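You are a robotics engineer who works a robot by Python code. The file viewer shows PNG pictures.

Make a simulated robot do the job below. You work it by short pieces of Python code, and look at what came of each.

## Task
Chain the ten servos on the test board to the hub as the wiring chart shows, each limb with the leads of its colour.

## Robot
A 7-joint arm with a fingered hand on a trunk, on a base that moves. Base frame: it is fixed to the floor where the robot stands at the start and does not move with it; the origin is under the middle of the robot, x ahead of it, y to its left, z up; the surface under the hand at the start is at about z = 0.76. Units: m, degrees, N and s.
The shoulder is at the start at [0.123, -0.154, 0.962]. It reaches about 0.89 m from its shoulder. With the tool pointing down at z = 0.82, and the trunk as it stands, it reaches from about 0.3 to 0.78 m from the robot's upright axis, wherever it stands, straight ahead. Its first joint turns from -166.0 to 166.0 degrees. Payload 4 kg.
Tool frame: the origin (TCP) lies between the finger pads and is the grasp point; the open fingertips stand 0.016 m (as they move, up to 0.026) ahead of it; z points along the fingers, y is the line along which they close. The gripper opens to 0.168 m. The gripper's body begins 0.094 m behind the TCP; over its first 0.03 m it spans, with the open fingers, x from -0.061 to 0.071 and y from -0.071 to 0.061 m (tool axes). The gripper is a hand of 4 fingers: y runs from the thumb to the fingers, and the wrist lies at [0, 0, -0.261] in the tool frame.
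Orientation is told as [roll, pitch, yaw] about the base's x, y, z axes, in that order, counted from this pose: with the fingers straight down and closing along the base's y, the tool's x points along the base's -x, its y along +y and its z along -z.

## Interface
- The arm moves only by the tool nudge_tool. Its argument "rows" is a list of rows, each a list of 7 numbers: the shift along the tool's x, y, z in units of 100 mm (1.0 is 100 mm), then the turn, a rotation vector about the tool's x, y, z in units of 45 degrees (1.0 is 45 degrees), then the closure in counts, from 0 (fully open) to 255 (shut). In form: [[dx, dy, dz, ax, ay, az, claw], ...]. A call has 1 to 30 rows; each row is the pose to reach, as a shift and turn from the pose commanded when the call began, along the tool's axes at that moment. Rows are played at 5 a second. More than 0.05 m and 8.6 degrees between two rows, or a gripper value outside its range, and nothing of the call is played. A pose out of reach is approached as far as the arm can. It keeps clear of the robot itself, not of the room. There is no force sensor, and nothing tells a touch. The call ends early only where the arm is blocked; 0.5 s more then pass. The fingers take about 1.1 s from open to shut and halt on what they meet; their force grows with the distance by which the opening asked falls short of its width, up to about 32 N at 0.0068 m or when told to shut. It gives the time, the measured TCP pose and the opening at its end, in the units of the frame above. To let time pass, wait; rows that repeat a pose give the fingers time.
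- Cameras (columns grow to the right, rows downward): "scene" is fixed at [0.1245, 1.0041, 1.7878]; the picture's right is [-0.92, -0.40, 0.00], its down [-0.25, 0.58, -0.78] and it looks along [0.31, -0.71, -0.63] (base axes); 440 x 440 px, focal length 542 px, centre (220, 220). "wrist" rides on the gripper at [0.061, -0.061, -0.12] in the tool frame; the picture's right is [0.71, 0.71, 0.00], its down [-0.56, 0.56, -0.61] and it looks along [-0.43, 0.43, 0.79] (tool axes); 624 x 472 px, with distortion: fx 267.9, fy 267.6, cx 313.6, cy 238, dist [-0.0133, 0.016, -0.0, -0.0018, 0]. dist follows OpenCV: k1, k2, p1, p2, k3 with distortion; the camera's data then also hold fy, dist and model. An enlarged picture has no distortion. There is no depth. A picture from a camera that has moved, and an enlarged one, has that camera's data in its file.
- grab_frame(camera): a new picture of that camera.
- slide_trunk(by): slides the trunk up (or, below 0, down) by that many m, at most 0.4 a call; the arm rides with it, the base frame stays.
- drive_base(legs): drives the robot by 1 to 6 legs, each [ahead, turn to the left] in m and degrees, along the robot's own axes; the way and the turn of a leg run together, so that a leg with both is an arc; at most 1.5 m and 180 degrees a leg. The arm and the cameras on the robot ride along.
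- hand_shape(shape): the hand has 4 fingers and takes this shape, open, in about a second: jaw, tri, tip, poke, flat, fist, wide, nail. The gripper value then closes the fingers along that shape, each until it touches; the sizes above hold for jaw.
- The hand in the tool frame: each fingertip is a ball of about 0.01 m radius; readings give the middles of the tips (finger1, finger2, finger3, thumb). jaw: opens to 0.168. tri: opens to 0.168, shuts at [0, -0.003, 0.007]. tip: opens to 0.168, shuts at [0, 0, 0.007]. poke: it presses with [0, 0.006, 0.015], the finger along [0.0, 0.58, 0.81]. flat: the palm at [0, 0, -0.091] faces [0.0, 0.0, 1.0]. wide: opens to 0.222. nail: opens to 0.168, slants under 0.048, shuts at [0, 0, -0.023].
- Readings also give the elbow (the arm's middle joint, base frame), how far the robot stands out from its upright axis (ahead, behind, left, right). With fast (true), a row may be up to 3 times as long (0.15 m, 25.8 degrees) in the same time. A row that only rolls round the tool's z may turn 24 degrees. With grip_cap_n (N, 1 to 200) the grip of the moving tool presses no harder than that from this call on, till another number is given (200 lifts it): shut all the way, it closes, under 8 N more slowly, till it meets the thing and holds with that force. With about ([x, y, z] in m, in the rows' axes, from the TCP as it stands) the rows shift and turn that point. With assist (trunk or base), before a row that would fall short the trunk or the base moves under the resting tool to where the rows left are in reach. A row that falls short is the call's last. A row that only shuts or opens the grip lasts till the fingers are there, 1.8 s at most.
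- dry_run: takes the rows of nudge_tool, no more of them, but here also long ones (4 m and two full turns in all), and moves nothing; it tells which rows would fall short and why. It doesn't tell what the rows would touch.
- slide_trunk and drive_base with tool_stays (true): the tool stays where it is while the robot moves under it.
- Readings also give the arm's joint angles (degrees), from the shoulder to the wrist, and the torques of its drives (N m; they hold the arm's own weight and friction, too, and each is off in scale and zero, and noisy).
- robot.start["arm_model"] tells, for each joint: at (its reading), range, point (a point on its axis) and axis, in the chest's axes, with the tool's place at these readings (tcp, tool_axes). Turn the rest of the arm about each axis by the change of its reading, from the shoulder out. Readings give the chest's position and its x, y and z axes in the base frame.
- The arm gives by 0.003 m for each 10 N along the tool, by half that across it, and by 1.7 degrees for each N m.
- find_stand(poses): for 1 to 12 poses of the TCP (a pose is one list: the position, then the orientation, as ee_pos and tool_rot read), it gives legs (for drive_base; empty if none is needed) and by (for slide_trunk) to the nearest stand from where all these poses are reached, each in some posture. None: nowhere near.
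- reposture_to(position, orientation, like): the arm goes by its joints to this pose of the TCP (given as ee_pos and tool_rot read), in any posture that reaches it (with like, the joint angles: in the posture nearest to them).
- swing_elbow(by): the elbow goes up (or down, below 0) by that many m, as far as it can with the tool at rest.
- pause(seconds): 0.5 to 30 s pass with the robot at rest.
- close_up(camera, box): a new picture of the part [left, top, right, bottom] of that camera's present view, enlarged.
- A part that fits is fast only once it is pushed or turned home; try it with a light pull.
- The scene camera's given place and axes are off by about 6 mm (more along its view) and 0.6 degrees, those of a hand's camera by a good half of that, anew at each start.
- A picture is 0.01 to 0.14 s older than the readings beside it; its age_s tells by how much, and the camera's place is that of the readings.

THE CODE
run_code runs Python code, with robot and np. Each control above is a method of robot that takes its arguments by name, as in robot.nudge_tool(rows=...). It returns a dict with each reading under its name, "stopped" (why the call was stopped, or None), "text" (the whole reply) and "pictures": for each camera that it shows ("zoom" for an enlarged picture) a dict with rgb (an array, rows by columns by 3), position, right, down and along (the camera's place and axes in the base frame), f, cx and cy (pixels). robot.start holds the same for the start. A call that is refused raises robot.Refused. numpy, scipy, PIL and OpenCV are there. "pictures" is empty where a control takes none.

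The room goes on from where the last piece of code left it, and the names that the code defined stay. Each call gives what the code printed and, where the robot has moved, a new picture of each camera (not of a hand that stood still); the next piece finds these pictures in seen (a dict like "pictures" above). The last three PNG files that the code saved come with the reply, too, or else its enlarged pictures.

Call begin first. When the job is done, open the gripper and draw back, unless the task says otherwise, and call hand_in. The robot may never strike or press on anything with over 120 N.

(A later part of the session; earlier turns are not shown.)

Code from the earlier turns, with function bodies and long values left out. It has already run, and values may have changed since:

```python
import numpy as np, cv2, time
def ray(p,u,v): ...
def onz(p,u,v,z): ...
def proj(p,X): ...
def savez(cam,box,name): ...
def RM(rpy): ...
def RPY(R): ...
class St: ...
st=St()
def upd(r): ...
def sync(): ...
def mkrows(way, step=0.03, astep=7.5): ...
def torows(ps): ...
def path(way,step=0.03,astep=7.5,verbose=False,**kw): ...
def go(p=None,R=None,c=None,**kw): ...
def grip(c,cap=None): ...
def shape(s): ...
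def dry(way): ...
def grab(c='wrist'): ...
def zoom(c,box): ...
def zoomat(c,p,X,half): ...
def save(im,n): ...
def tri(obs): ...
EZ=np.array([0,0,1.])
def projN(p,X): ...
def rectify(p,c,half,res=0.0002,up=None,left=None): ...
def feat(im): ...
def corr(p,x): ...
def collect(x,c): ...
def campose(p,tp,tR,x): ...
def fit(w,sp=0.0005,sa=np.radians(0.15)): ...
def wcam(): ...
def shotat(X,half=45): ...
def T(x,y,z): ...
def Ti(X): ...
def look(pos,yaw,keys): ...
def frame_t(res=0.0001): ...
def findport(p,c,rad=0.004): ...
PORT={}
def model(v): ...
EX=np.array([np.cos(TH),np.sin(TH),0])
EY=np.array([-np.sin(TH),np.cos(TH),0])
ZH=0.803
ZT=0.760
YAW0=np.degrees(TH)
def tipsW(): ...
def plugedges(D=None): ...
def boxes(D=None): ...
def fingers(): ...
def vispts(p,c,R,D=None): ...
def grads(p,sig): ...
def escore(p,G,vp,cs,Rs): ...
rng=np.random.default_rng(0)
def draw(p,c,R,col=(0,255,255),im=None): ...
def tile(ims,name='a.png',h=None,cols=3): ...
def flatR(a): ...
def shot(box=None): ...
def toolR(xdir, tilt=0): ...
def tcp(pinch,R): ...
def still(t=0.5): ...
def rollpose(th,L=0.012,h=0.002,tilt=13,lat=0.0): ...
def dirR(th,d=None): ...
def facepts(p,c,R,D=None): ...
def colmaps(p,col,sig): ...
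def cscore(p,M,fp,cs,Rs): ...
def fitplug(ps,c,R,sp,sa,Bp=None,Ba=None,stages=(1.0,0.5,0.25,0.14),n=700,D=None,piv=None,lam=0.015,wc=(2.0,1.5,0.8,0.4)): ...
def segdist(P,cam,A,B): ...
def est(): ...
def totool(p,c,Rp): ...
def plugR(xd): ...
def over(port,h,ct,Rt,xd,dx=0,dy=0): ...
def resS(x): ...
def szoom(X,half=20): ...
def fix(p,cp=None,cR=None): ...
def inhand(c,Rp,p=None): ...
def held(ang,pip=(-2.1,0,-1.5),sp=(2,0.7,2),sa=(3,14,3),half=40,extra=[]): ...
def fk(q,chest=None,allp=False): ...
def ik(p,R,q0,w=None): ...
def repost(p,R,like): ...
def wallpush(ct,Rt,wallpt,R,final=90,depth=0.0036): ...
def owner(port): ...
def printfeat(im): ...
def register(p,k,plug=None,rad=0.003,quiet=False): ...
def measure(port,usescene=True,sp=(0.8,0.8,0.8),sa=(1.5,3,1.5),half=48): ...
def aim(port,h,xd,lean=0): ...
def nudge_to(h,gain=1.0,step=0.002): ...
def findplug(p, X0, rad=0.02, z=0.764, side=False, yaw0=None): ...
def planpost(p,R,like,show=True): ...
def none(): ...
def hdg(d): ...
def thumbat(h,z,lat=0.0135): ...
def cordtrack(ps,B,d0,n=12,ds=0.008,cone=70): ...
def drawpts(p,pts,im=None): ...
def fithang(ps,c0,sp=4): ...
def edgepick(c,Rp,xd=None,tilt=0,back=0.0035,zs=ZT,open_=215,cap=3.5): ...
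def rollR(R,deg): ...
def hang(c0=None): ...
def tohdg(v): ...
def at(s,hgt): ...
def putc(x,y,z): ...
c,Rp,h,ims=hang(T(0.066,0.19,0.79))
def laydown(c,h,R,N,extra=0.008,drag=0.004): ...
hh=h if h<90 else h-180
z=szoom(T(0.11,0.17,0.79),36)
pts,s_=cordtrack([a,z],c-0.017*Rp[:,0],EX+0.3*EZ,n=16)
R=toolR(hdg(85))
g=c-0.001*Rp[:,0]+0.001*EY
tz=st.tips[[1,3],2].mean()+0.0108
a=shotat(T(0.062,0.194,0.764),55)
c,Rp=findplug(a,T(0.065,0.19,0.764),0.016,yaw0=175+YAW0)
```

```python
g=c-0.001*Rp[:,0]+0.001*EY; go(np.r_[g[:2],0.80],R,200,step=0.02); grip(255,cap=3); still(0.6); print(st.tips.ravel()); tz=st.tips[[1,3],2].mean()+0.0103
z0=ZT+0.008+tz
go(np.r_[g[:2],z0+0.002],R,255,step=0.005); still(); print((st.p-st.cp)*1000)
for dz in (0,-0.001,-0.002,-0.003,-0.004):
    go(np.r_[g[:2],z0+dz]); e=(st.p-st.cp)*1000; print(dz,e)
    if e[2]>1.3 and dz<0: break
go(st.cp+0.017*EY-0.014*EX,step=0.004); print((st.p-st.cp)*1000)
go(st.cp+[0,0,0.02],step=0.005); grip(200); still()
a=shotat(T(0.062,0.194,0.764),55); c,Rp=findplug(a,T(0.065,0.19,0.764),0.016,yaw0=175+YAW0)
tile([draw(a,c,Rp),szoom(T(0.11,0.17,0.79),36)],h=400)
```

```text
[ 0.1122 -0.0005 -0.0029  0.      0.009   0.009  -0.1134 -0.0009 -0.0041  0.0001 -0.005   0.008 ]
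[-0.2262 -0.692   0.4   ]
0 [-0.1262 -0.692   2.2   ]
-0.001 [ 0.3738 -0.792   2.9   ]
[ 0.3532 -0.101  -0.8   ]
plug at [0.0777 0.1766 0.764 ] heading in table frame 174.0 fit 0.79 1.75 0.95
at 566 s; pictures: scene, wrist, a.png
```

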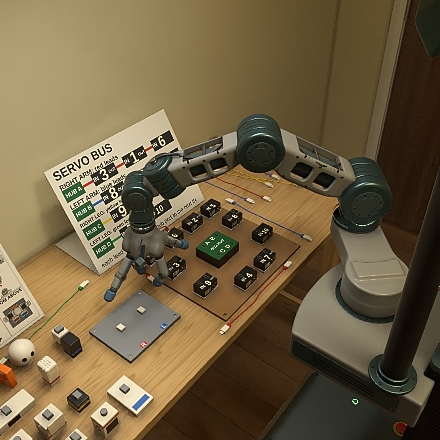

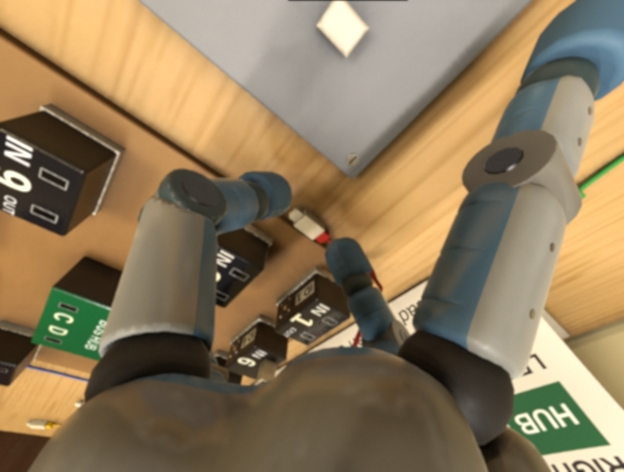

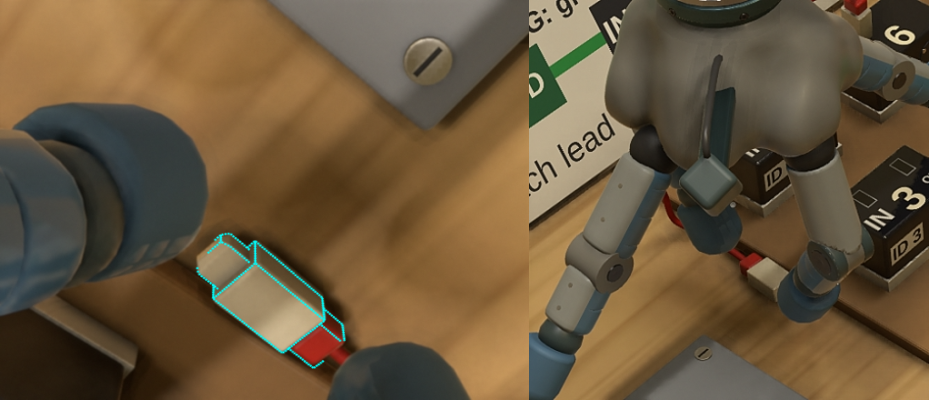

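```python
def cordtrack(ps,B,d0,n=12,ds=0.008):
    Ms=[colmaps(p,st.col,max(0.8,0.0009*p['f']/np.linalg.norm(p['position']-B)))[...,1] for p in ps]
    beams=[(0,[np.array(B)],np.array(d0)/np.linalg.norm(d0))]
    for i in range(n):
        new=[]
        for s0,pts,d in beams:
            v=rng.normal(size=(200,3)); v=d+v*(0.5 if i==0 else 0.3); v/=np.linalg.norm(v,axis=1,keepdims=True); X=pts[-1]+ds*v; S=[]
            for p,M in zip(ps,Ms):
                uv=(projN(p,X)-0.5).astype(np.float32); g=cv2.remap(M,uv[None,:,0],uv[None,:,1],cv2.INTER_LINEAR,borderValue=-0.2)[0]
                for A,B_,r in p.get('occ',[]):
                    if segdist(pts[-1][None],p['position'],A,B_)[0]<r+0.012: g=np.where(segdist(X,p['position'],A,B_)<r,np.maximum(g,-0.1),g)
                dirp=X-p['position']; dirp/=np.linalg.norm(dirp,axis=1,keepdims=True); g=np.where(g>0,g*np.sqrt(1-(dirp*v).sum(1)**2).clip(0.05,0.6)/0.6,g)
                S.append(g)
            S=np.array(S); s=S.sum(0)+S.min(0)-(0.3 if i==0 else 1.5)*(1-v@d)-5*(X[:,2]<ZT+0.001)
            for k in np.argsort(-s)[:4]: new.append((s0+s[k],pts+[X[k]],v[k]))
        beams=sorted(new,key=lambda b:-b[0])[:24]
    return np.array(beams[0][1]),beams[0][0]/n
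go(T(0.06,0.19,0.93),R,100); go(T(0.06,0.19,0.96),toolR(hdg(135)),0); still(); a=shotat(T(0.13,0.15,0.80),70)
go(T(0.02,0.06,0.96),toolR(hdg(160)),0); still(); a2=shotat(T(0.13,0.15,0.80),70); z=szoom(T(0.13,0.15,0.80),40)
pts,s_=cordtrack([a,a2,z],c-0.018*Rp[:,0],EX+0.3*EZ,n=28); print(s_); print(np.array([Ti(x) for x in pts[::2]]))
tile([drawpts(a,pts),drawpts(a2,pts),drawpts(z,pts)],h=400)
```

```text
2.455080179216521
[[0.0956 0.1748 0.7635]
 [0.1115 0.1735 0.7634]
 [0.1272 0.1754 0.7645]
 [0.1375 0.1811 0.7745]
 [0.1394 0.183  0.7902]
 [0.1364 0.1823 0.8055]
 [0.1324 0.1739 0.8184]
 [0.1305 0.1646 0.8313]
 [0.1317 0.1524 0.8412]
 [0.1345 0.1371 0.845 ]
 [0.1344 0.1213 0.8472]
 [0.1313 0.1058 0.8493]
 [0.1274 0.0904 0.8513]
 [0.1244 0.0748 0.8505]
 [0.1249 0.0624 0.8423]]
at 572 s; pictures: scene, wrist, a.png
```

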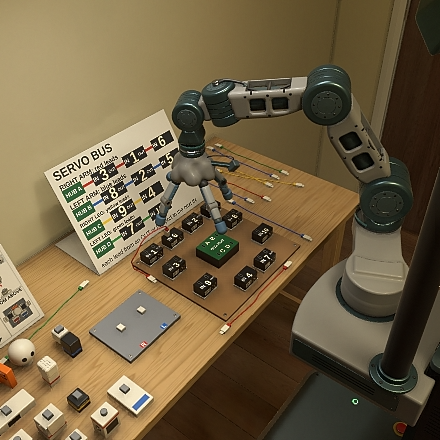

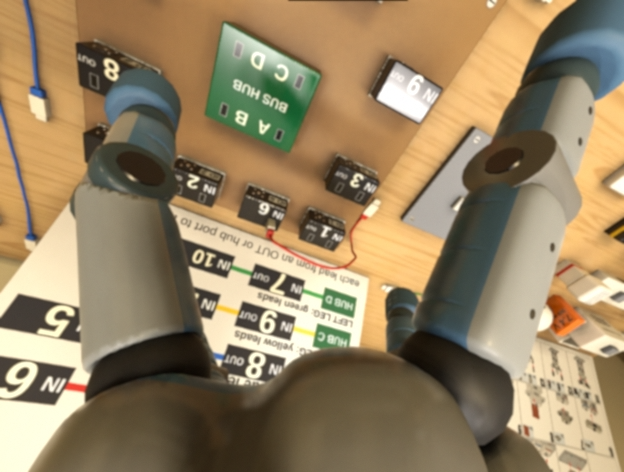

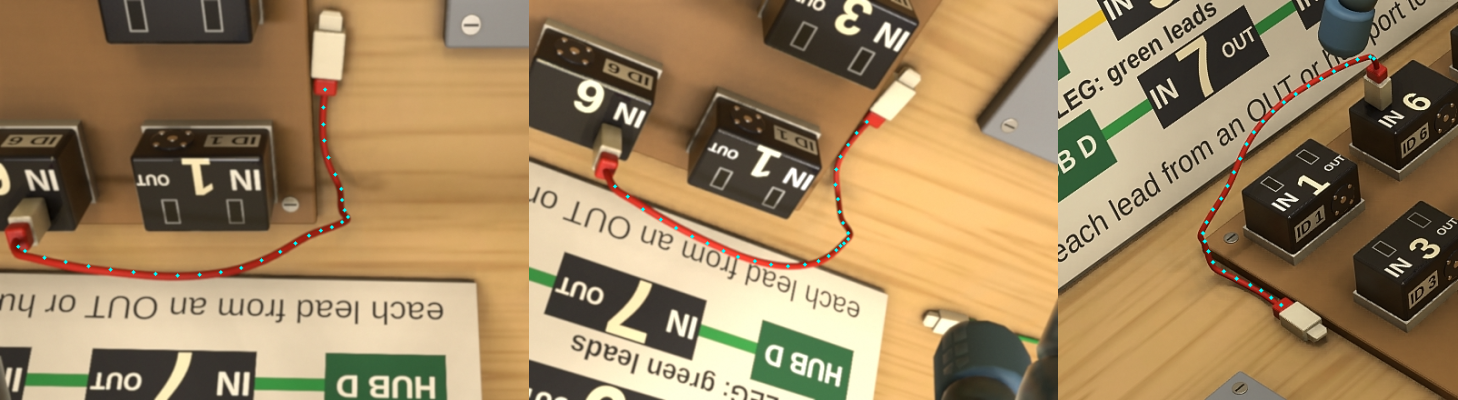

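```python
shape('jaw'); R=toolR(hdg(135)); P0=T(0.1378,0.183,0.80)
path([(tcp(T(0.134,0.185,0.93),R),R,195),(tcp(T(0.134,0.185,0.85),R),R,195,0.02),(tcp(T(0.135,0.184,0.814),R),R,197,0.008),(tcp(T(0.137,0.183,0.81),R),R,220),(None,None,220),(tcp(P0,R),R,220,0.005)],verbose=True); still()
ims=[shotat(P0,50)]; print(st.tips.ravel())
grip(255,cap=3); still(0.7); print(st.w,st.tips.ravel())
ims+=[shotat(P0,50)]
go(tcp(T(0.11,0.195,0.895),R),R,255,step=0.01); still(1.5); print(st.w,st.tips.ravel())
ims+=[shot([200,40,440,222]),szoom(st.p-[0,0,0.05],40)]; tile(ims,cols=4,h=330)
```

```text
at [0.74   0.1507 0.8077] [ -0.3   0.2 -60.6] err [-0.8498 -0.6978  1.2   ] 0.41 w 0.0223 q [35.5, -67.2, 58.9, 56.6, -0.5, 64.7, -12.3]
[ 0.0207  0.0001  0.0073 -0.0011  0.0215  0.0066 -0.0209  0.0004  0.0075  0.0002 -0.0201  0.0068]
0.0 [ 0.0112  0.0004  0.01    0.0008  0.0111  0.0092 -0.0114  0.0002  0.0099  0.0002 -0.0091  0.0105]
0.0 [ 0.0112  0.0004  0.01    0.0008  0.0111  0.0092 -0.0114  0.0002  0.0099  0.0002 -0.0091  0.0105]
at 584 s; pictures: scene, wrist, a.png
```

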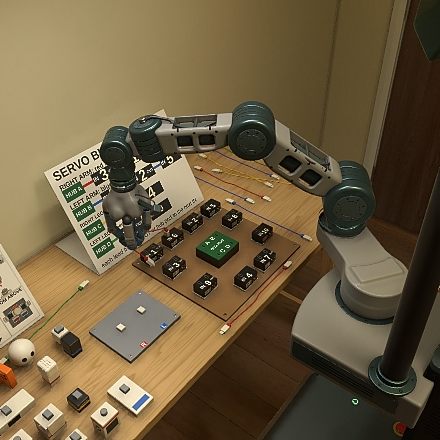

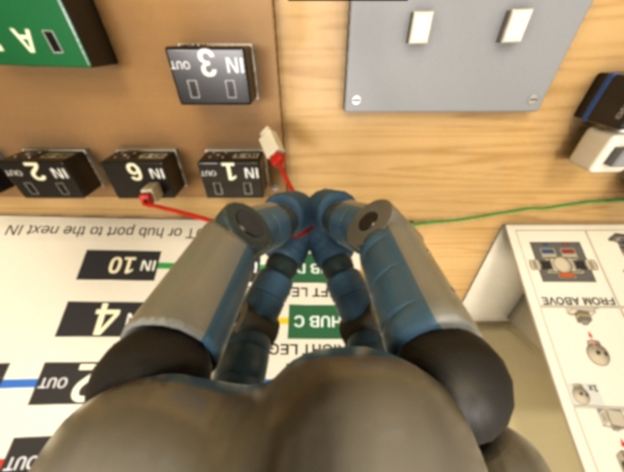

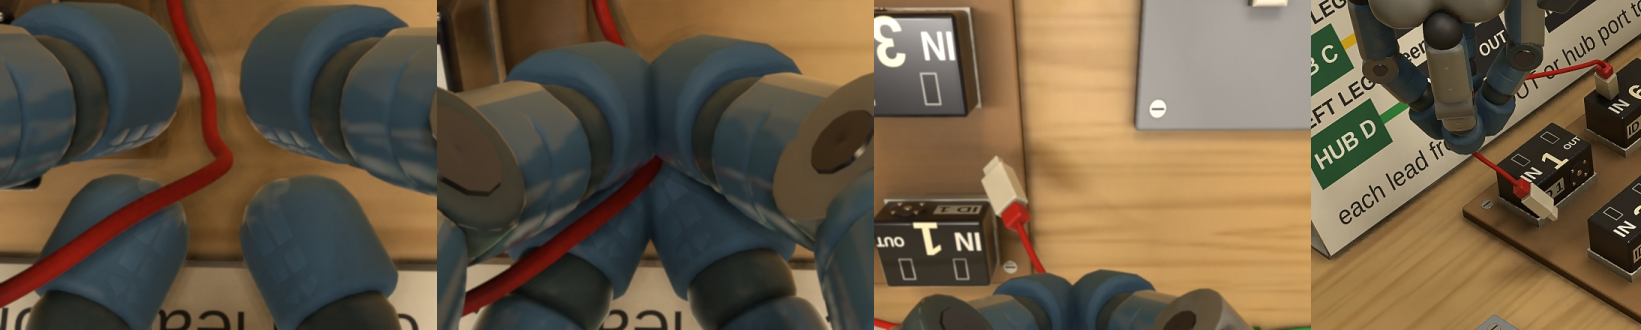

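```python
ims=[]
for i in range(3):
    still(0.7 if i<2 else 3); ims.append(szoom(st.p-[0,0,0.05],25))
tile(ims,h=330)
```

```text
at 588 s; pictures: scene, wrist, a.png
```

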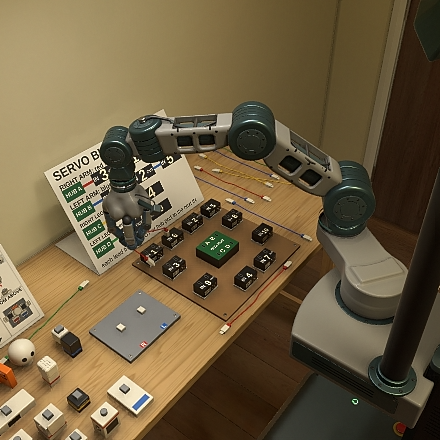

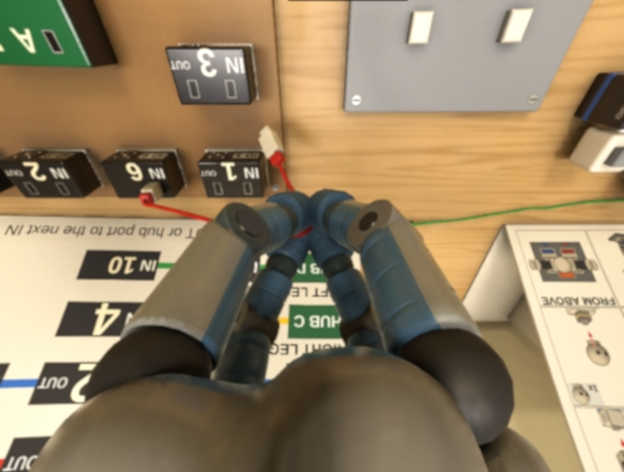

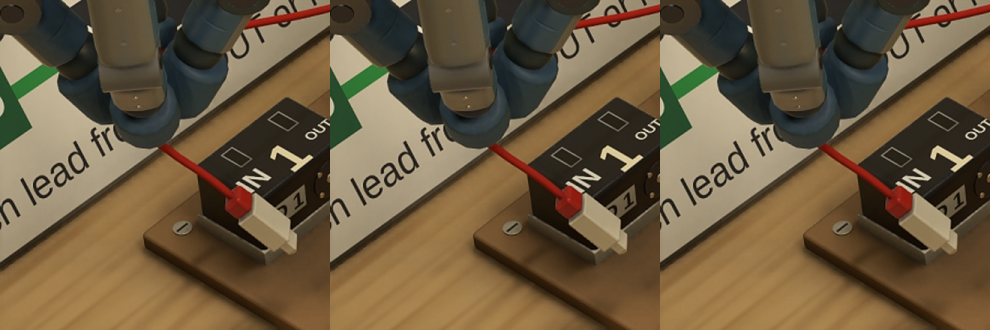

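```python
B1=PORT['6i']+[0,0,0.028]
grip(242); still(0.6); print(st.w,st.tips.ravel()); ims=[szoom(st.p-[0,0,0.03],30)]
R=toolR(hdg(148)); u=T(0.07,0.25,0.915)-B1; u/=np.linalg.norm(u)
go(tcp(B1+0.185*u,R),R,242,step=0.004); still(); ims.append(szoom(st.p-[0,0,0.03],30))
go(tcp(B1+0.205*u,R),R,242,step=0.004); still(); ims.append(szoom(st.p-[0,0,0.03],30)); print((st.p-st.cp)*1000)
tile(ims,h=400)
```

```text
0.0101 [ 0.0116  0.0006  0.0058 -0.0001  0.0119  0.0066 -0.0125  0.0003  0.0057  0.0003 -0.0133  0.0063]
[ 0.5552 -0.3025  0.9735]
at 596 s; pictures: scene, wrist, a.png
```

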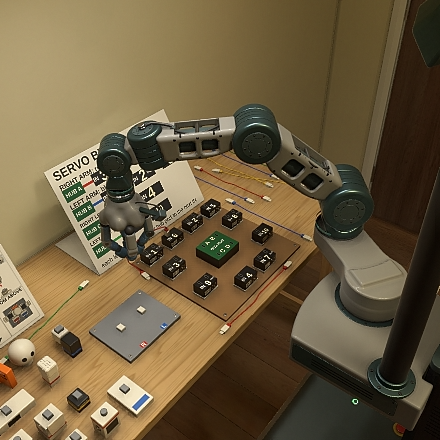

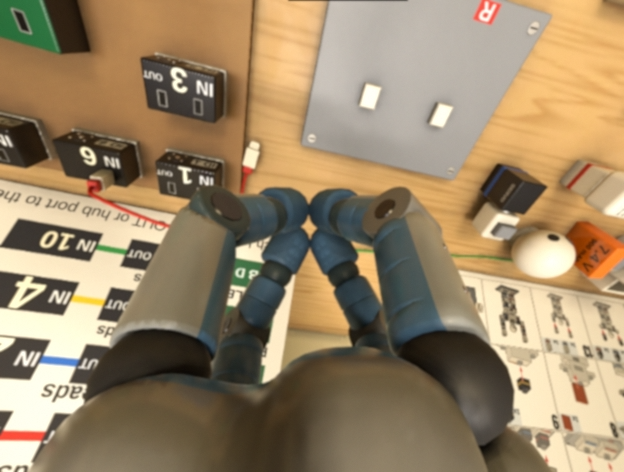

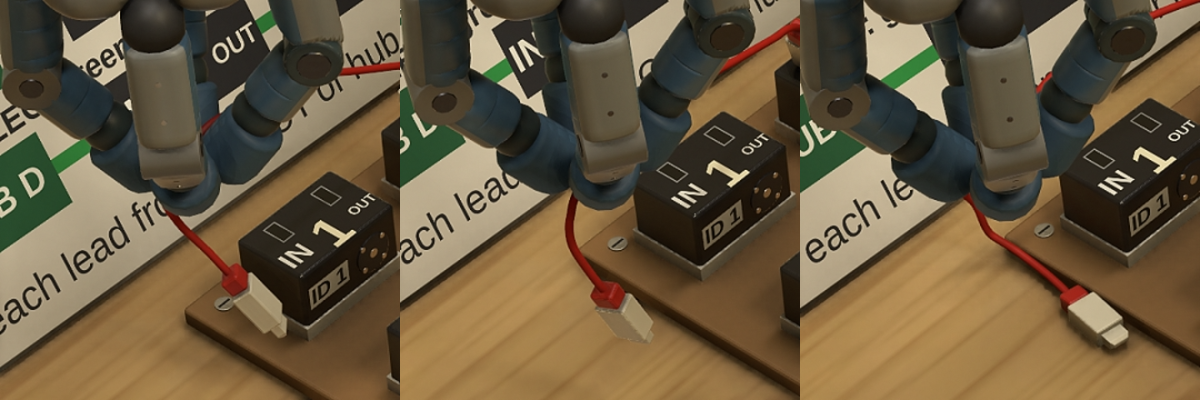

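```python
go(T(0.06,0.19,0.96),toolR(hdg(135)),0); still(); a=shotat(T(0.13,0.15,0.80),70)
go(T(0.02,0.06,0.96),toolR(hdg(160)),0); still(); a2=shotat(T(0.13,0.15,0.80),70); z=szoom(T(0.13,0.15,0.80),40)
c,Rp=findplug(a,T(0.078,0.178,0.764),0.014)
pts,s_=cordtrack([a,a2,z],c-0.018*Rp[:,0],-Rp[:,0],n=16); print(s_); print(np.array([Ti(x) for x in pts[4:]]))
ims=[drawpts(a,pts,draw(a,c,Rp)),drawpts(z,pts)]; tile(ims,h=330)
```

```text
plug at [0.0946 0.1791 0.764 ] heading in table frame -1.5 fit 0.26 1.18 0.49
-2.09510592436231
[[ 0.0446  0.1798  0.7643]
 [ 0.0366  0.18    0.7643]
 [ 0.0286  0.1801  0.7642]
 [ 0.0206  0.1801  0.764 ]
 [ 0.0126  0.1803  0.7637]
 [ 0.0046  0.1807  0.7632]
 [-0.0032  0.1821  0.7623]
 [-0.011   0.1835  0.7616]
 [-0.0189  0.1848  0.7612]
 [-0.0268  0.186   0.7611]
 [-0.0347  0.1874  0.7613]
 [-0.0426  0.1889  0.7614]
 [-0.0504  0.1904  0.7614]]
at 599 s; pictures: scene, wrist, a.png
```

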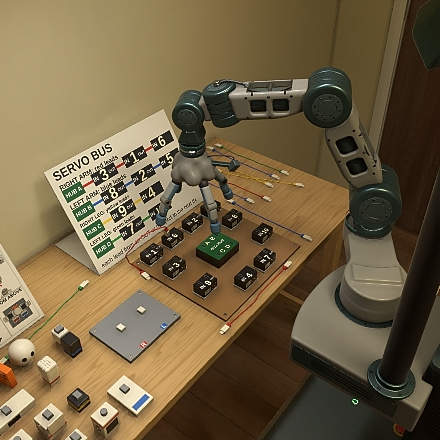

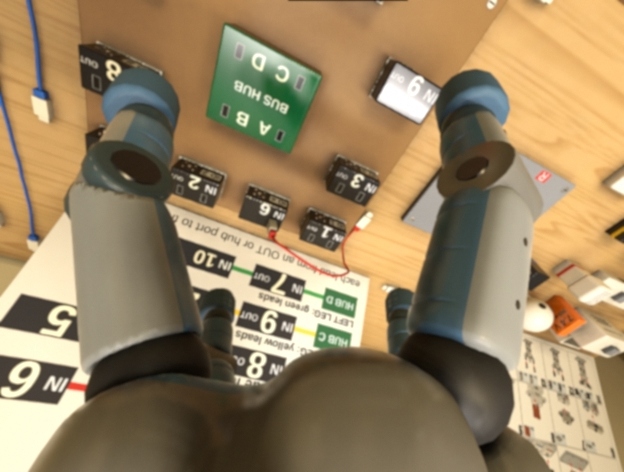

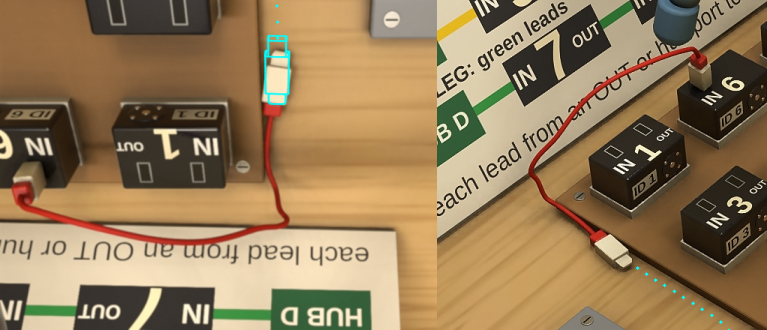

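```python
c,Rp=findplug(a,T(0.095,0.179,0.764),0.014); assert st.fit>1.3
pts,s_=cordtrack([a,a2,z],c-0.018*Rp[:,0],-Rp[:,0],n=16); print(s_); print(np.array([Ti(x) for x in pts[4:]])); assert s_>1.5
ims=[drawpts(z,pts,draw(z,c,Rp))]
i=int(np.argmax(pts[:,2]>0.797)); P0=pts[i]; up=pts[min(i+5,16)]; print(i,Ti(P0)); R=toolR(hdg(135))
m=(P0+pts[i+2])/2; m[2]=0
path([(tcp(m+[0,0,0.93],R),R,190),(tcp(m+[0,0,0.85],R),R,190,0.02),(tcp(m+[0,0,P0[2]+0.014],R),R,195,0.008),(tcp(P0+[0,0,0.01],R),R,218),(None,None,218),(tcp(P0,R),R,218,0.005)]); still()
ims+=[shotat(P0,50)]
grip(255,cap=3); still(0.7)
dv=T(0.055,0.198,0.764)-c
path([(st.cp+[0,0,0.022],R,255,0.006),(st.cp+[0,0,0.022]+dv,R,255,0.006),(None,None,255),(None,None,255),(st.cp+dv+[0,0,0.001],R,255,0.005)]); still()
ims+=[szoom(T(0.09,0.19,0.78),30)]; tile(ims,h=350)
```

```text
plug at [0.1001 0.1786 0.764 ] heading in table frame 170.3 fit 0.84 2.2 0.96
2.445796709014512
[[0.1491 0.1728 0.7685]
 [0.1556 0.1753 0.7724]
 [0.1598 0.1779 0.7787]
 [0.1606 0.1787 0.7866]
 [0.1615 0.1806 0.7943]
 [0.1609 0.1834 0.8018]
 [0.1587 0.1834 0.8095]
 [0.1557 0.1804 0.8163]
 [0.152  0.1764 0.8222]
 [0.1488 0.1718 0.8278]
 [0.1459 0.1675 0.8339]
 [0.1447 0.1616 0.8392]
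 [0.1438 0.1551 0.8438]]
9 [0.1609 0.1834 0.8018]
at 611 s; pictures: scene, wrist, a.png
```

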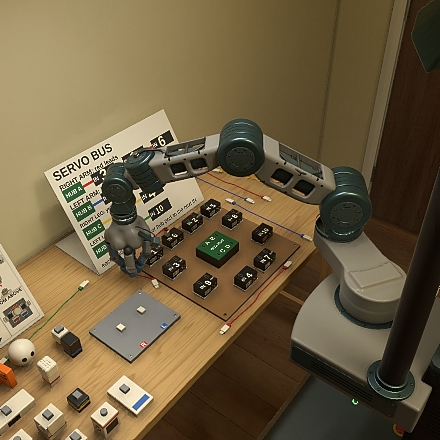

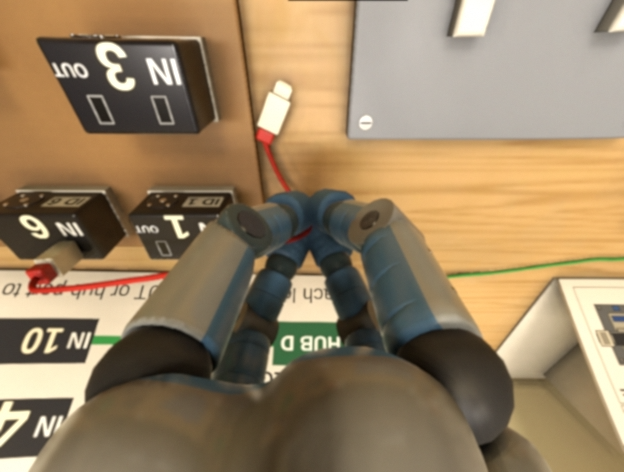

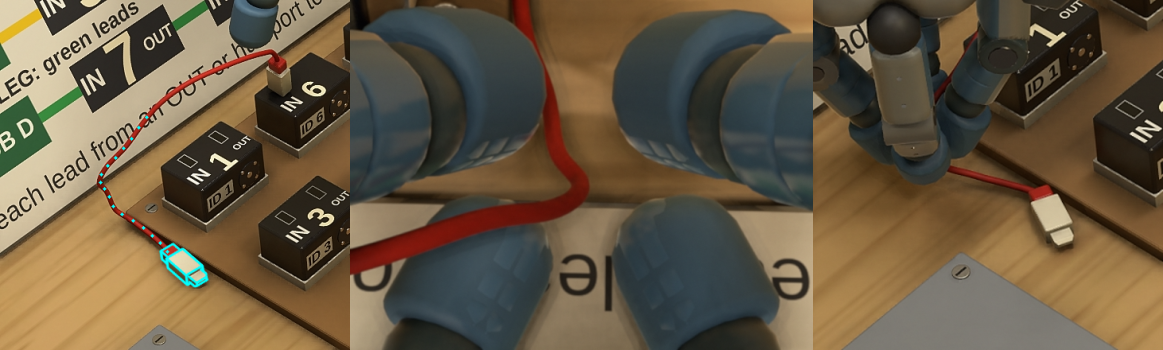

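```python
path([(st.cp+[0,0,0.012],R,255,0.006),(st.cp+[0,0,0.012]+0.022*EY-0.003*EX,R,255,0.005),(st.cp+0.022*EY-0.003*EX,R,255,0.005)]); still()
ims=[shot([200,40,440,222])]
grip(195); still(0.7); go(st.cp+[0,0,0.14],step=0.015); shape('tip')
go(T(0.06,0.195,0.95),toolR(hdg(180)),170); go(T(0.045,0.195,0.90),None,170); still()
a=shotat(T(0.07,0.195,0.77),70); z=szoom(T(0.10,0.18,0.79),36)
c,Rp=findplug(a,T(0.06,0.195,0.764),0.026); ims+=[draw(a,c,Rp),z]; tile(ims,h=350)
```

```text
plug at [0.0663 0.188  0.764 ] heading in table frame 175.8 fit 0.82 1.71 0.96
at 622 s; pictures: scene, wrist, a.png
```

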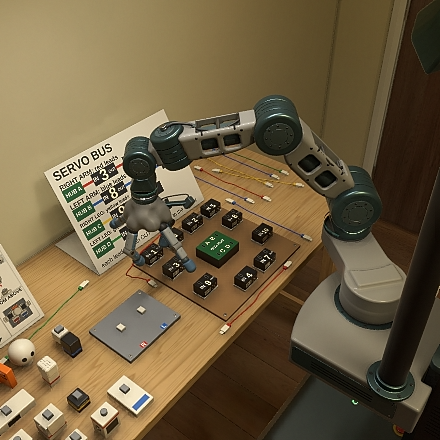

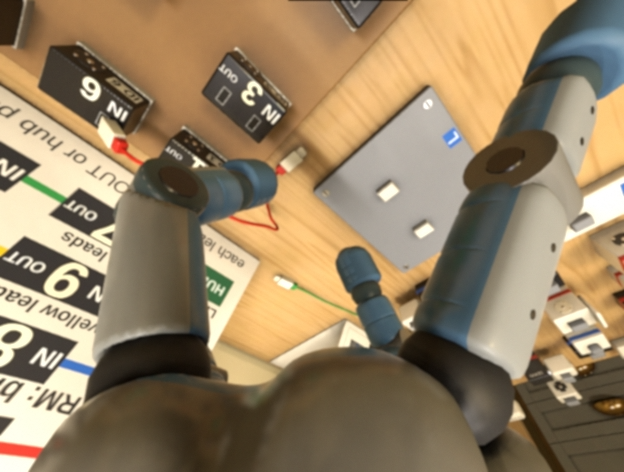

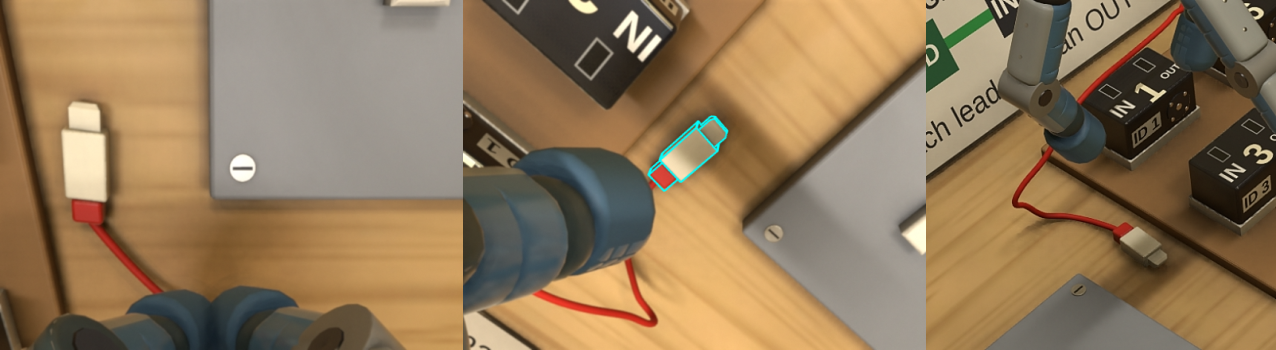

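```python
a=shotat(PORT['6i']+[0,0,0.01],45)
go(T(0.04,0.10,0.95),toolR(hdg(160)),100); still()
tile([a,shotat(PORT['6i']+[0,0,0.01],45),szoom(PORT['6i']+0.03*EY,30)],h=400)
```

```text
at 624 s; pictures: scene, wrist, a.png
```

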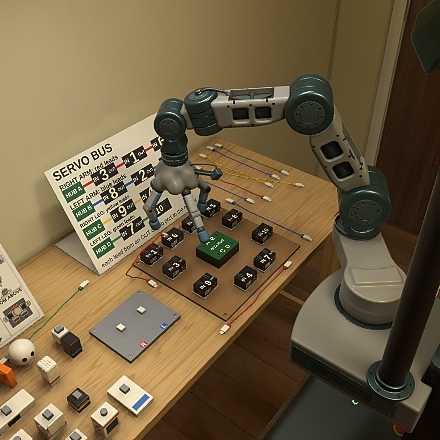

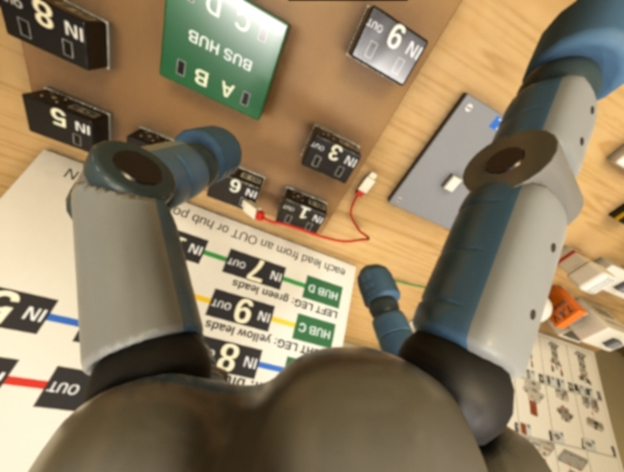

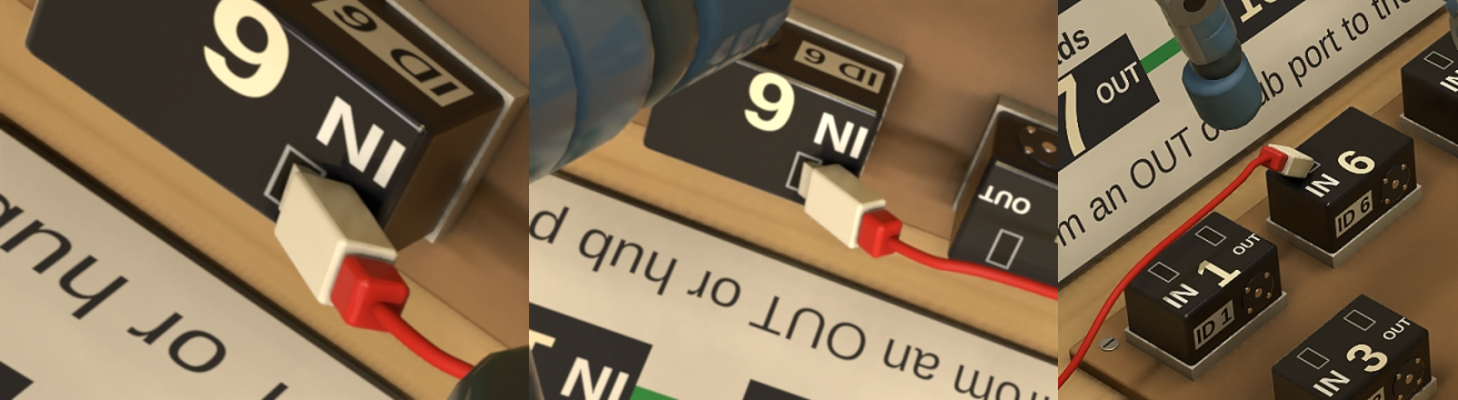

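```python
a2=register(shotat(PORT['6i']+[0,0,0.01],45),'6'); a1=register(a,'6'); z=szoom(PORT['6i']+0.015*EY+[0,0,0.01],18)
R0=dirR(45,-EY); c0=PORT['6i']-0.013*R0[:,0]
c,Rp,s_,x=fitplug([a1,a2,z],c0,R0,[2,3,3],[6,10,6]); print(s_,st.cc,(Ti(c)-Ti(PORT['6i']))*1000,(Ti(c+0.017*Rp[:,0])-Ti(PORT['6i']))*1000,np.stack([EX,EY,EZ])@Rp)
tile([draw(p,c,Rp) for p in (a1,a2,z)],h=350)
```

```text
reg 6 0.93 [1.2 0. ] area 1395
reg 6 0.93 [-0.3   0.15] area 1197
1.9841858580317326 0.9294181951600071 [-2.8744 12.6452 11.3956] [-0.2933  0.1646  0.1451] [[ 0.1518  0.987  -0.0523]
 [-0.7342  0.0772 -0.6746]
 [-0.6618  0.1408  0.7363]]
at 624 s; pictures: a.png
```

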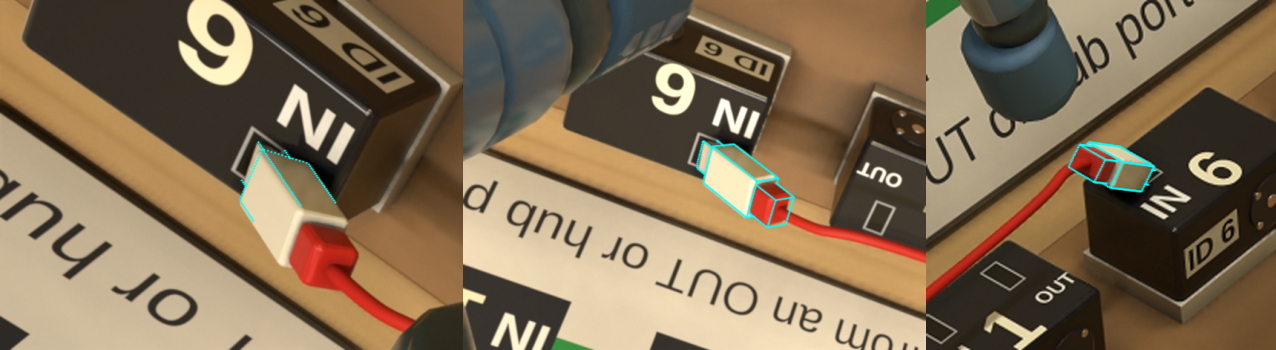

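```python
xd=np.cross(Rp[:,1],EZ); xd=xd if xd@Rp[:,0]>0 else -xd; R=toolR(xd); pin=c-0.0035*Rp[:,0]+0.001*Rp[:,2]; print(tohdg(xd),Ti(pin))
path([(T(0.08,0.08,0.96),toolR(hdg(215)),150),(tcp(pin+[0,0,0.11],R),R,212),(tcp(pin+[0,0,0.025],R),R,212,0.02)],verbose=True); still()
a=register(shotat(c,48),'6',(c,Rp)); z=szoom(c,16); c,Rp,s_,x=fitplug([a,z],c,Rp,[1.5,1.5,1.5],[3,4,3]); print(s_,x); assert s_>1.2
ims=[draw(a,c,Rp)]
pin=c-0.0035*Rp[:,0]+0.001*Rp[:,2]; go(tcp(pin,R),R,216,step=0.006); still()
grip(255,cap=4); still(0.6); grip(255,cap=8); print(st.w)
go(st.cp+[0,0,0.008],step=0.003); still()
z=szoom(c,16); p,c,Rp,d=held(42,pip=(-3.5,0,0),sa=(4,8,4),extra=[z]); ims+=[draw(p,c,Rp),draw(z,c,Rp)]; tile(ims,h=350)
```

```text
-85.52832635586198 [0.1282 0.07   0.8174]
at [0.7013 0.0442 0.8485] [ 0.   0.2 79.1] err [-0.3154 -0.8069 -0.4482] 0.2 w 0.0277 q [50.3, -73.1, 47.8, 65.9, 0.6, 66.3, -161.8]
reg 6 0.92 [-0.45 -0.15] area 989
1.5210762767191528 [ 0.2477 -0.1164 -0.2092  0.4195  0.2276  0.6582]
0.0075
fit 1.94 0.86 {'pip': array([-3. ,  0.7,  1. ]), 'ang': 40.5, 'skew': array([-7.2,  4. ]), 'down': 40.0} w 0.0079
at 635 s; pictures: scene, wrist, a.png
```

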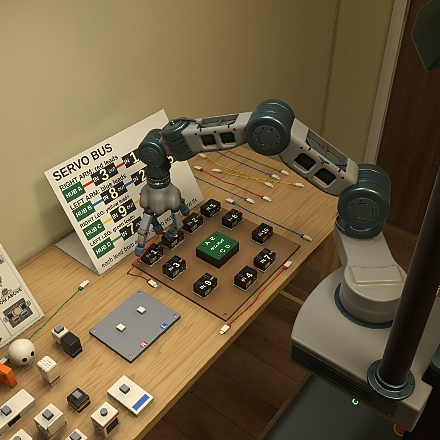

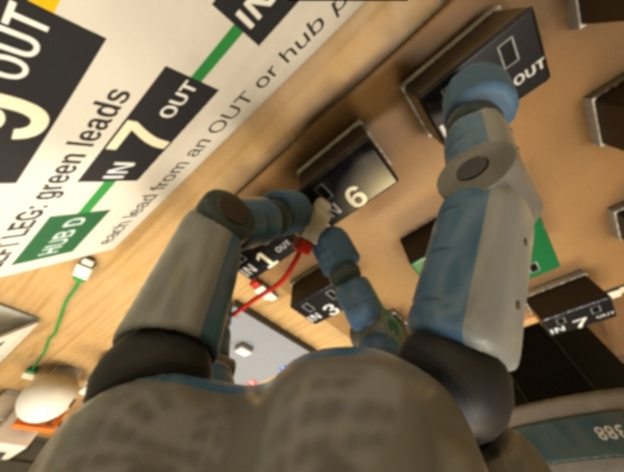

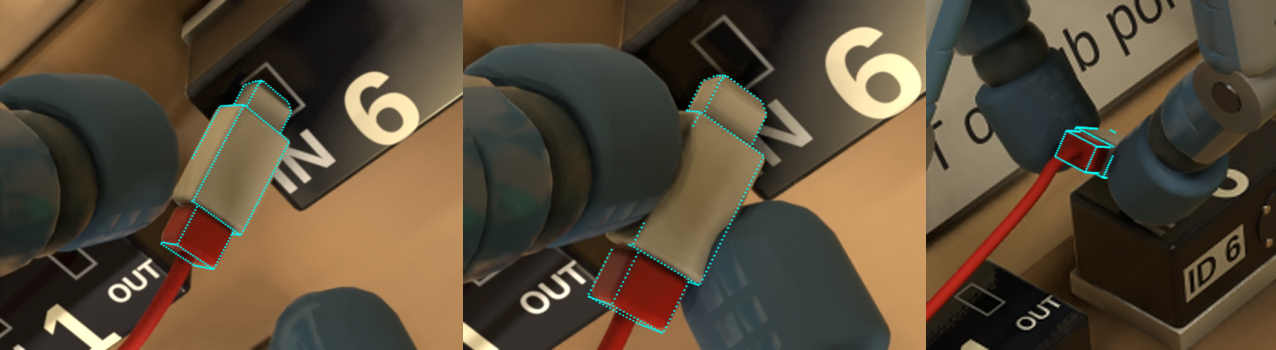

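```python
def upright(wallpt,xd,tilt=-3,final=101,show=None):
    R=toolR(xd,tilt); wallpush(st.ct,st.Rt,wallpt,R,final)
    path([(st.cp-0.006*xd,None,255,0.003),(st.cp-0.006*xd+[0,0,0.012],None,255,0.006)]); still()
    z=szoom(st.p-[0,0,0.012],16); pp=st.d['pip']
    p,c,Rp,d=held(final-12,pip=(pp[0]-0.5,0,pp[2]-1.5),sa=(4,6,3),sp=(1.5,0.5,1.5),extra=[z]); return [draw(p,c,Rp),draw(z,c,Rp)]
ims=upright(T(0.1235,0.0688,ZH),-EY); tile(ims,h=350)
```

```text
at [0.6959 0.045  0.8239] [ 0.1  3.  74.4] err [ 0.2294  0.674  -0.4332] 0.22 w 0.0079 q [49.0, -74.0, 49.0, 68.9, 6.0, 63.2, -159.7]
fit 1.3 0.71 {'pip': array([-2.1, -0.2,  1.2]), 'ang': 91.9, 'skew': array([-2.5,  1.8]), 'down': 87.2} w 0.0079
at 643 s; pictures: scene, wrist, a.png
```

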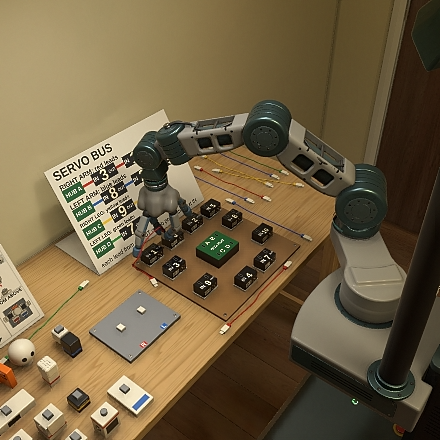

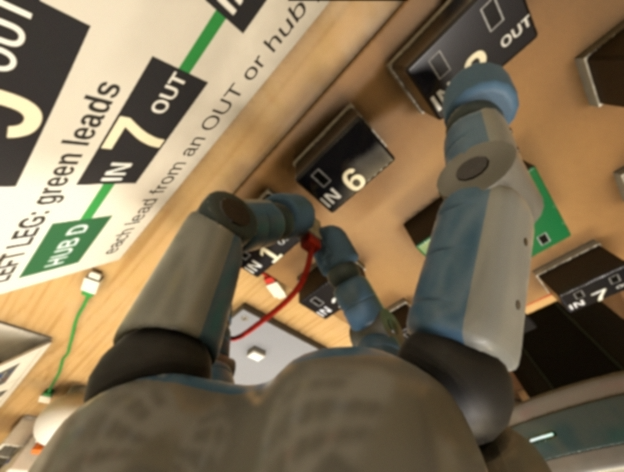

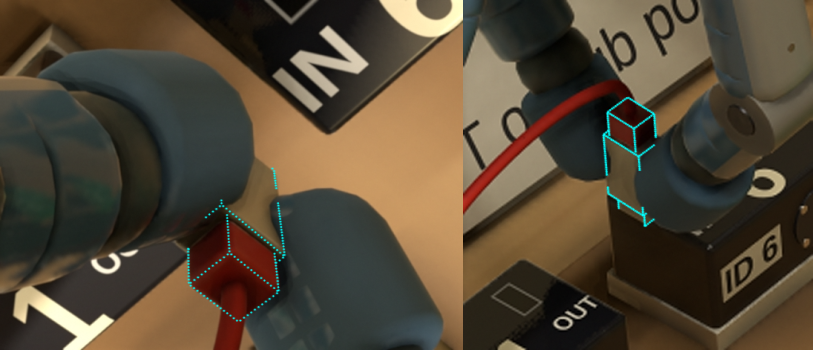

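```python
import io,contextlib
def quiet(f,*a,**k):
    with contextlib.redirect_stdout(io.StringIO()): return f(*a,**k)
def meas(port,**k):
    ims=quiet(measure,port,**k); print('  tip',np.round(st.e,1),'lean',np.round(st.lean,1),'yaw',round(st.yawerr,1),'pip',st.d['pip'],'ang',st.d['ang'],'cc',round(st.cc,2),'err',np.round((st.p-st.cp)*1000,1)); return ims
def align(port,xd,lean=0,**k):
    pp,R=aim(port,0.003,xd,lean); print('tool rpy',np.round(RPY(R),1))
    path([(np.r_[st.cp[:2],max(st.cp[2],pp[2]+0.004)],None,255,0.006),(pp+[0,0,0.004],R,255),(pp,R,255,0.003)],step=0.008,astep=3); still()
    ims=meas(port,**k); quiet(nudge_to,1.0); ims=meas(port,**k)
    if np.hypot(*st.e[:2])>0.6: quiet(nudge_to,1.0,0.8); ims=meas(port,**k)
    return ims
def press(port,cap=14,**k):
    quiet(nudge_to,-2.2,0.6); grip(255,cap=cap); still(); ims=meas(port,**k)
    for i in range(9):
        lat=np.clip(st.lean,-4,4)*np.pi/180*0.018*0.8
        go(st.cp+lat[0]*EX*0.5+lat[1]*EY-[0,0,0.002]); still(); ims=meas(port,**k); ez=(st.p-st.cp)[2]*1000
        if st.e[2]<-6.4 or ez>9 or np.abs(st.lean).max()>11: break
    return ims
def letgo(port,rise=0.10,op=218):
    ez=(st.p-st.cp)[2]
    if ez<0.003: go(st.cp-[0,0,0.003-ez]); still(); ez=(st.p-st.cp)[2]
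    go(st.cp+[0,0,ez+0.002],step=0.002); still(); e=(st.p-st.cp)*1000
    go(st.cp+[0,0,0.0015]); still(); ims=meas(port); go(st.cp-[0,0,0.001])
    grip(op); still(); go(st.cp+[0,0,0.025],step=0.005); go(st.cp+[0,0,rise-0.025],step=0.012); still(); return seated(port)
def seated(port):
    z=szoom(PORT[port]+[0,0,0.012],16); c,Rp,s_,x=fitplug([z],PORT[port]+[0,0,0.010],plugR(-EY),[0.3,0.3,1.5],[2,3,3],stages=(0.7,0.4,0.2,0.14)); print(port,'seat dz',round(x[2],1),'tilt',np.round(x[3:],1),'fit',round(s_,2),round(st.cc,2))
    return [draw(z,c,Rp)]
ims=align('6i',-EY); tile(ims,h=350)
```

```text
tool rpy [ 2.5  1.9 76.4]
  tip [0.6 0.2 3.7] lean [ 0.4 -0.7] yaw 0.2 pip [-2.4 -0.3  1.4] ang 90.9 cc 0.74 err [ 1.1 -0.4  1.8]
  tip [-0.6 -0.3  0.5] lean [ 0.9 -2.6] yaw -0.3 pip [-1.8 -0.8  1. ] ang 89.0 cc 0.66 err [ 0.1  0.5 -0.1]
  tip [-0.2 -0.3  0.6] lean [ 0.3 -1.1] yaw -0.2 pip [-2.1 -0.5  1.2] ang 90.6 cc 0.7 err [ 0.1  0.9 -0.6]
at 650 s; pictures: scene, wrist, a.png
```

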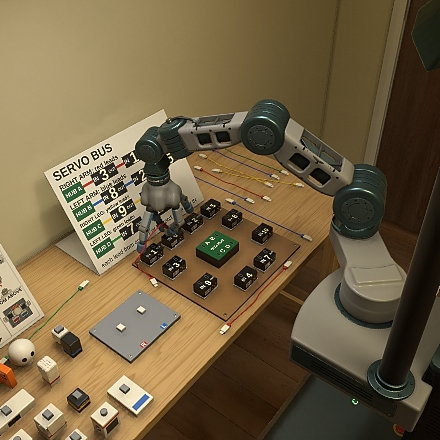

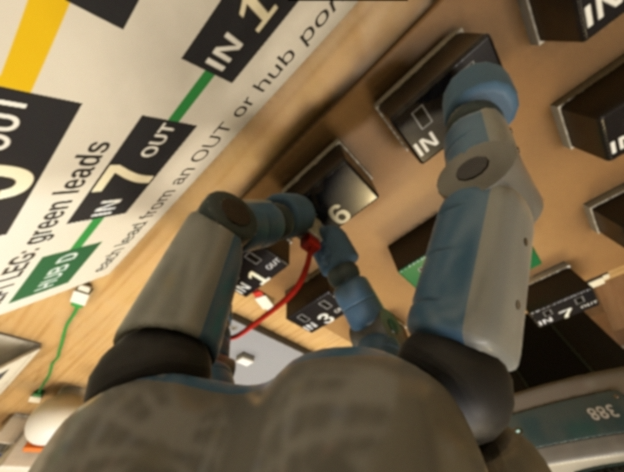

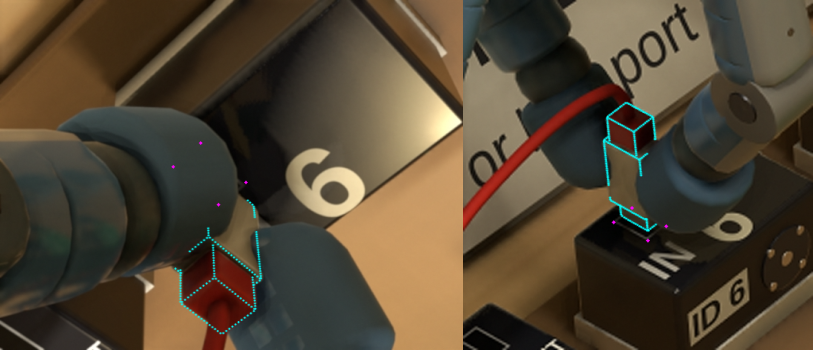

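```python
ims=press('6i'); print(np.round(tipsW()[:,2],4))
if st.e[2]<-6.4: ims+=letgo('6i')
tile(ims,h=350)
```

```text
tip [ 0.4 -0.4 -0.9] lean [ 0.8 -1.7] yaw 0.6 pip [-2.   0.2  1.4] ang 90.0 cc 0.7 err [-1.1  0.8  0.7]
  tip [ 0.2 -0.1 -1.7] lean [-0.6  0.8] yaw 1.0 pip [-1.8  0.2  1.5] ang 92.4 cc 0.65 err [ 0.1 -0.6  1.2]
  tip [-0.4  0.5 -2. ] lean [-1.3  1.7] yaw 0.7 pip [-1.2  0.2  1.5] ang 93.3 cc 0.65 err [-0.4 -0.6  2.8]
  tip [-0.4 -0.  -4. ] lean [-0.4 -2. ] yaw 0.9 pip [-1.1  0.2  1.2] ang 89.6 cc 0.63 err [ 0.7 -0.   3. ]
  tip [-0.9 -1.2 -4.3] lean [-1.5 -3.5] yaw 0.6 pip [-1.   0.7  0.9] ang 88.1 cc 0.62 err [1.1 0.2 4.5]
  tip [-0.7 -0.1 -7.2] lean [-0.8  0.4] yaw 0.1 pip [-0.6  0.2  1. ] ang 92.0 cc 0.57 err [0.2 1.2 3.2]
[0.8185 0.815  0.8122 0.8146]
  tip [-0.7  0.1 -6.9] lean [-0.6  0.7] yaw 0.2 pip [-3.   0.9  1.7] ang 92.5 cc 0.65 err [ 0.2  0.7 -0.7]
6i seat dz 0.5 tilt [-0.8 -1.7 -1.2] fit 1.34 0.78
at 666 s; pictures: scene, wrist, a.png
```

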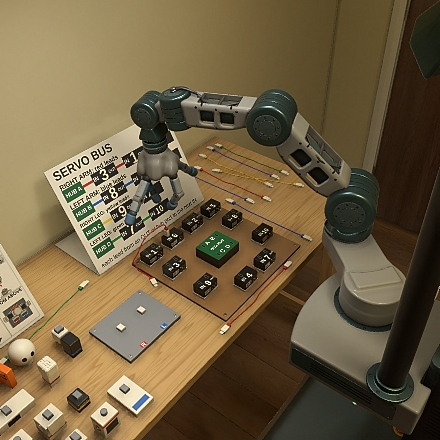

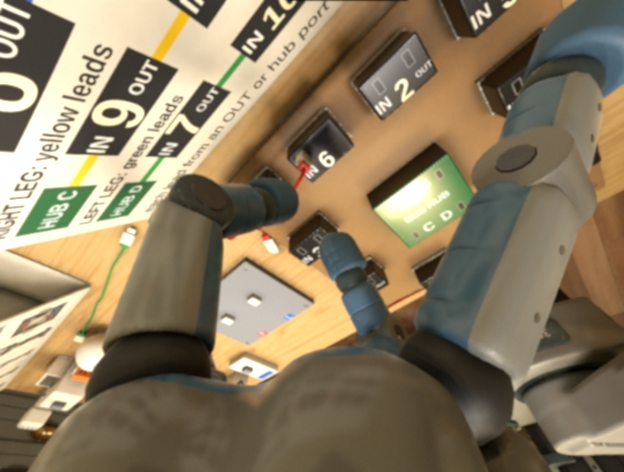

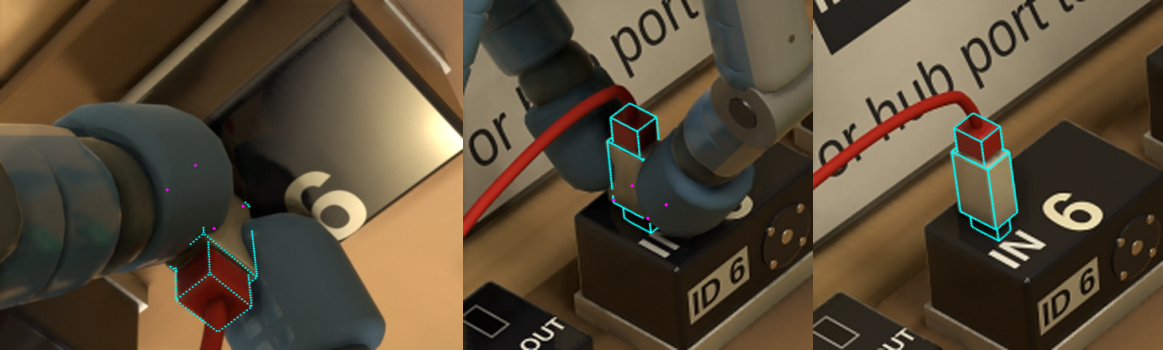

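```python
go(T(0.05,0.17,0.95),toolR(hdg(180)),170); go(T(0.05,0.18,0.95),toolR(hdg(88)),170); go(T(0.06,0.185,0.87),None,170,step=0.02); still()
a=shotat(T(0.066,0.185,0.764),55); c,Rp=findplug(a,T(0.066,0.188,0.764),0.016); assert st.fit>1.3
im,_=rectify(a,T(0.066,0.18,0.768),0.04,0.0002); ims=[draw(a,c,Rp),im]; tile(ims,h=401)
```

```text
plug at [0.0665 0.1811 0.764 ] heading in table frame 158.0 fit 0.81 1.73 0.96
at 674 s; pictures: scene, wrist, a.png
```

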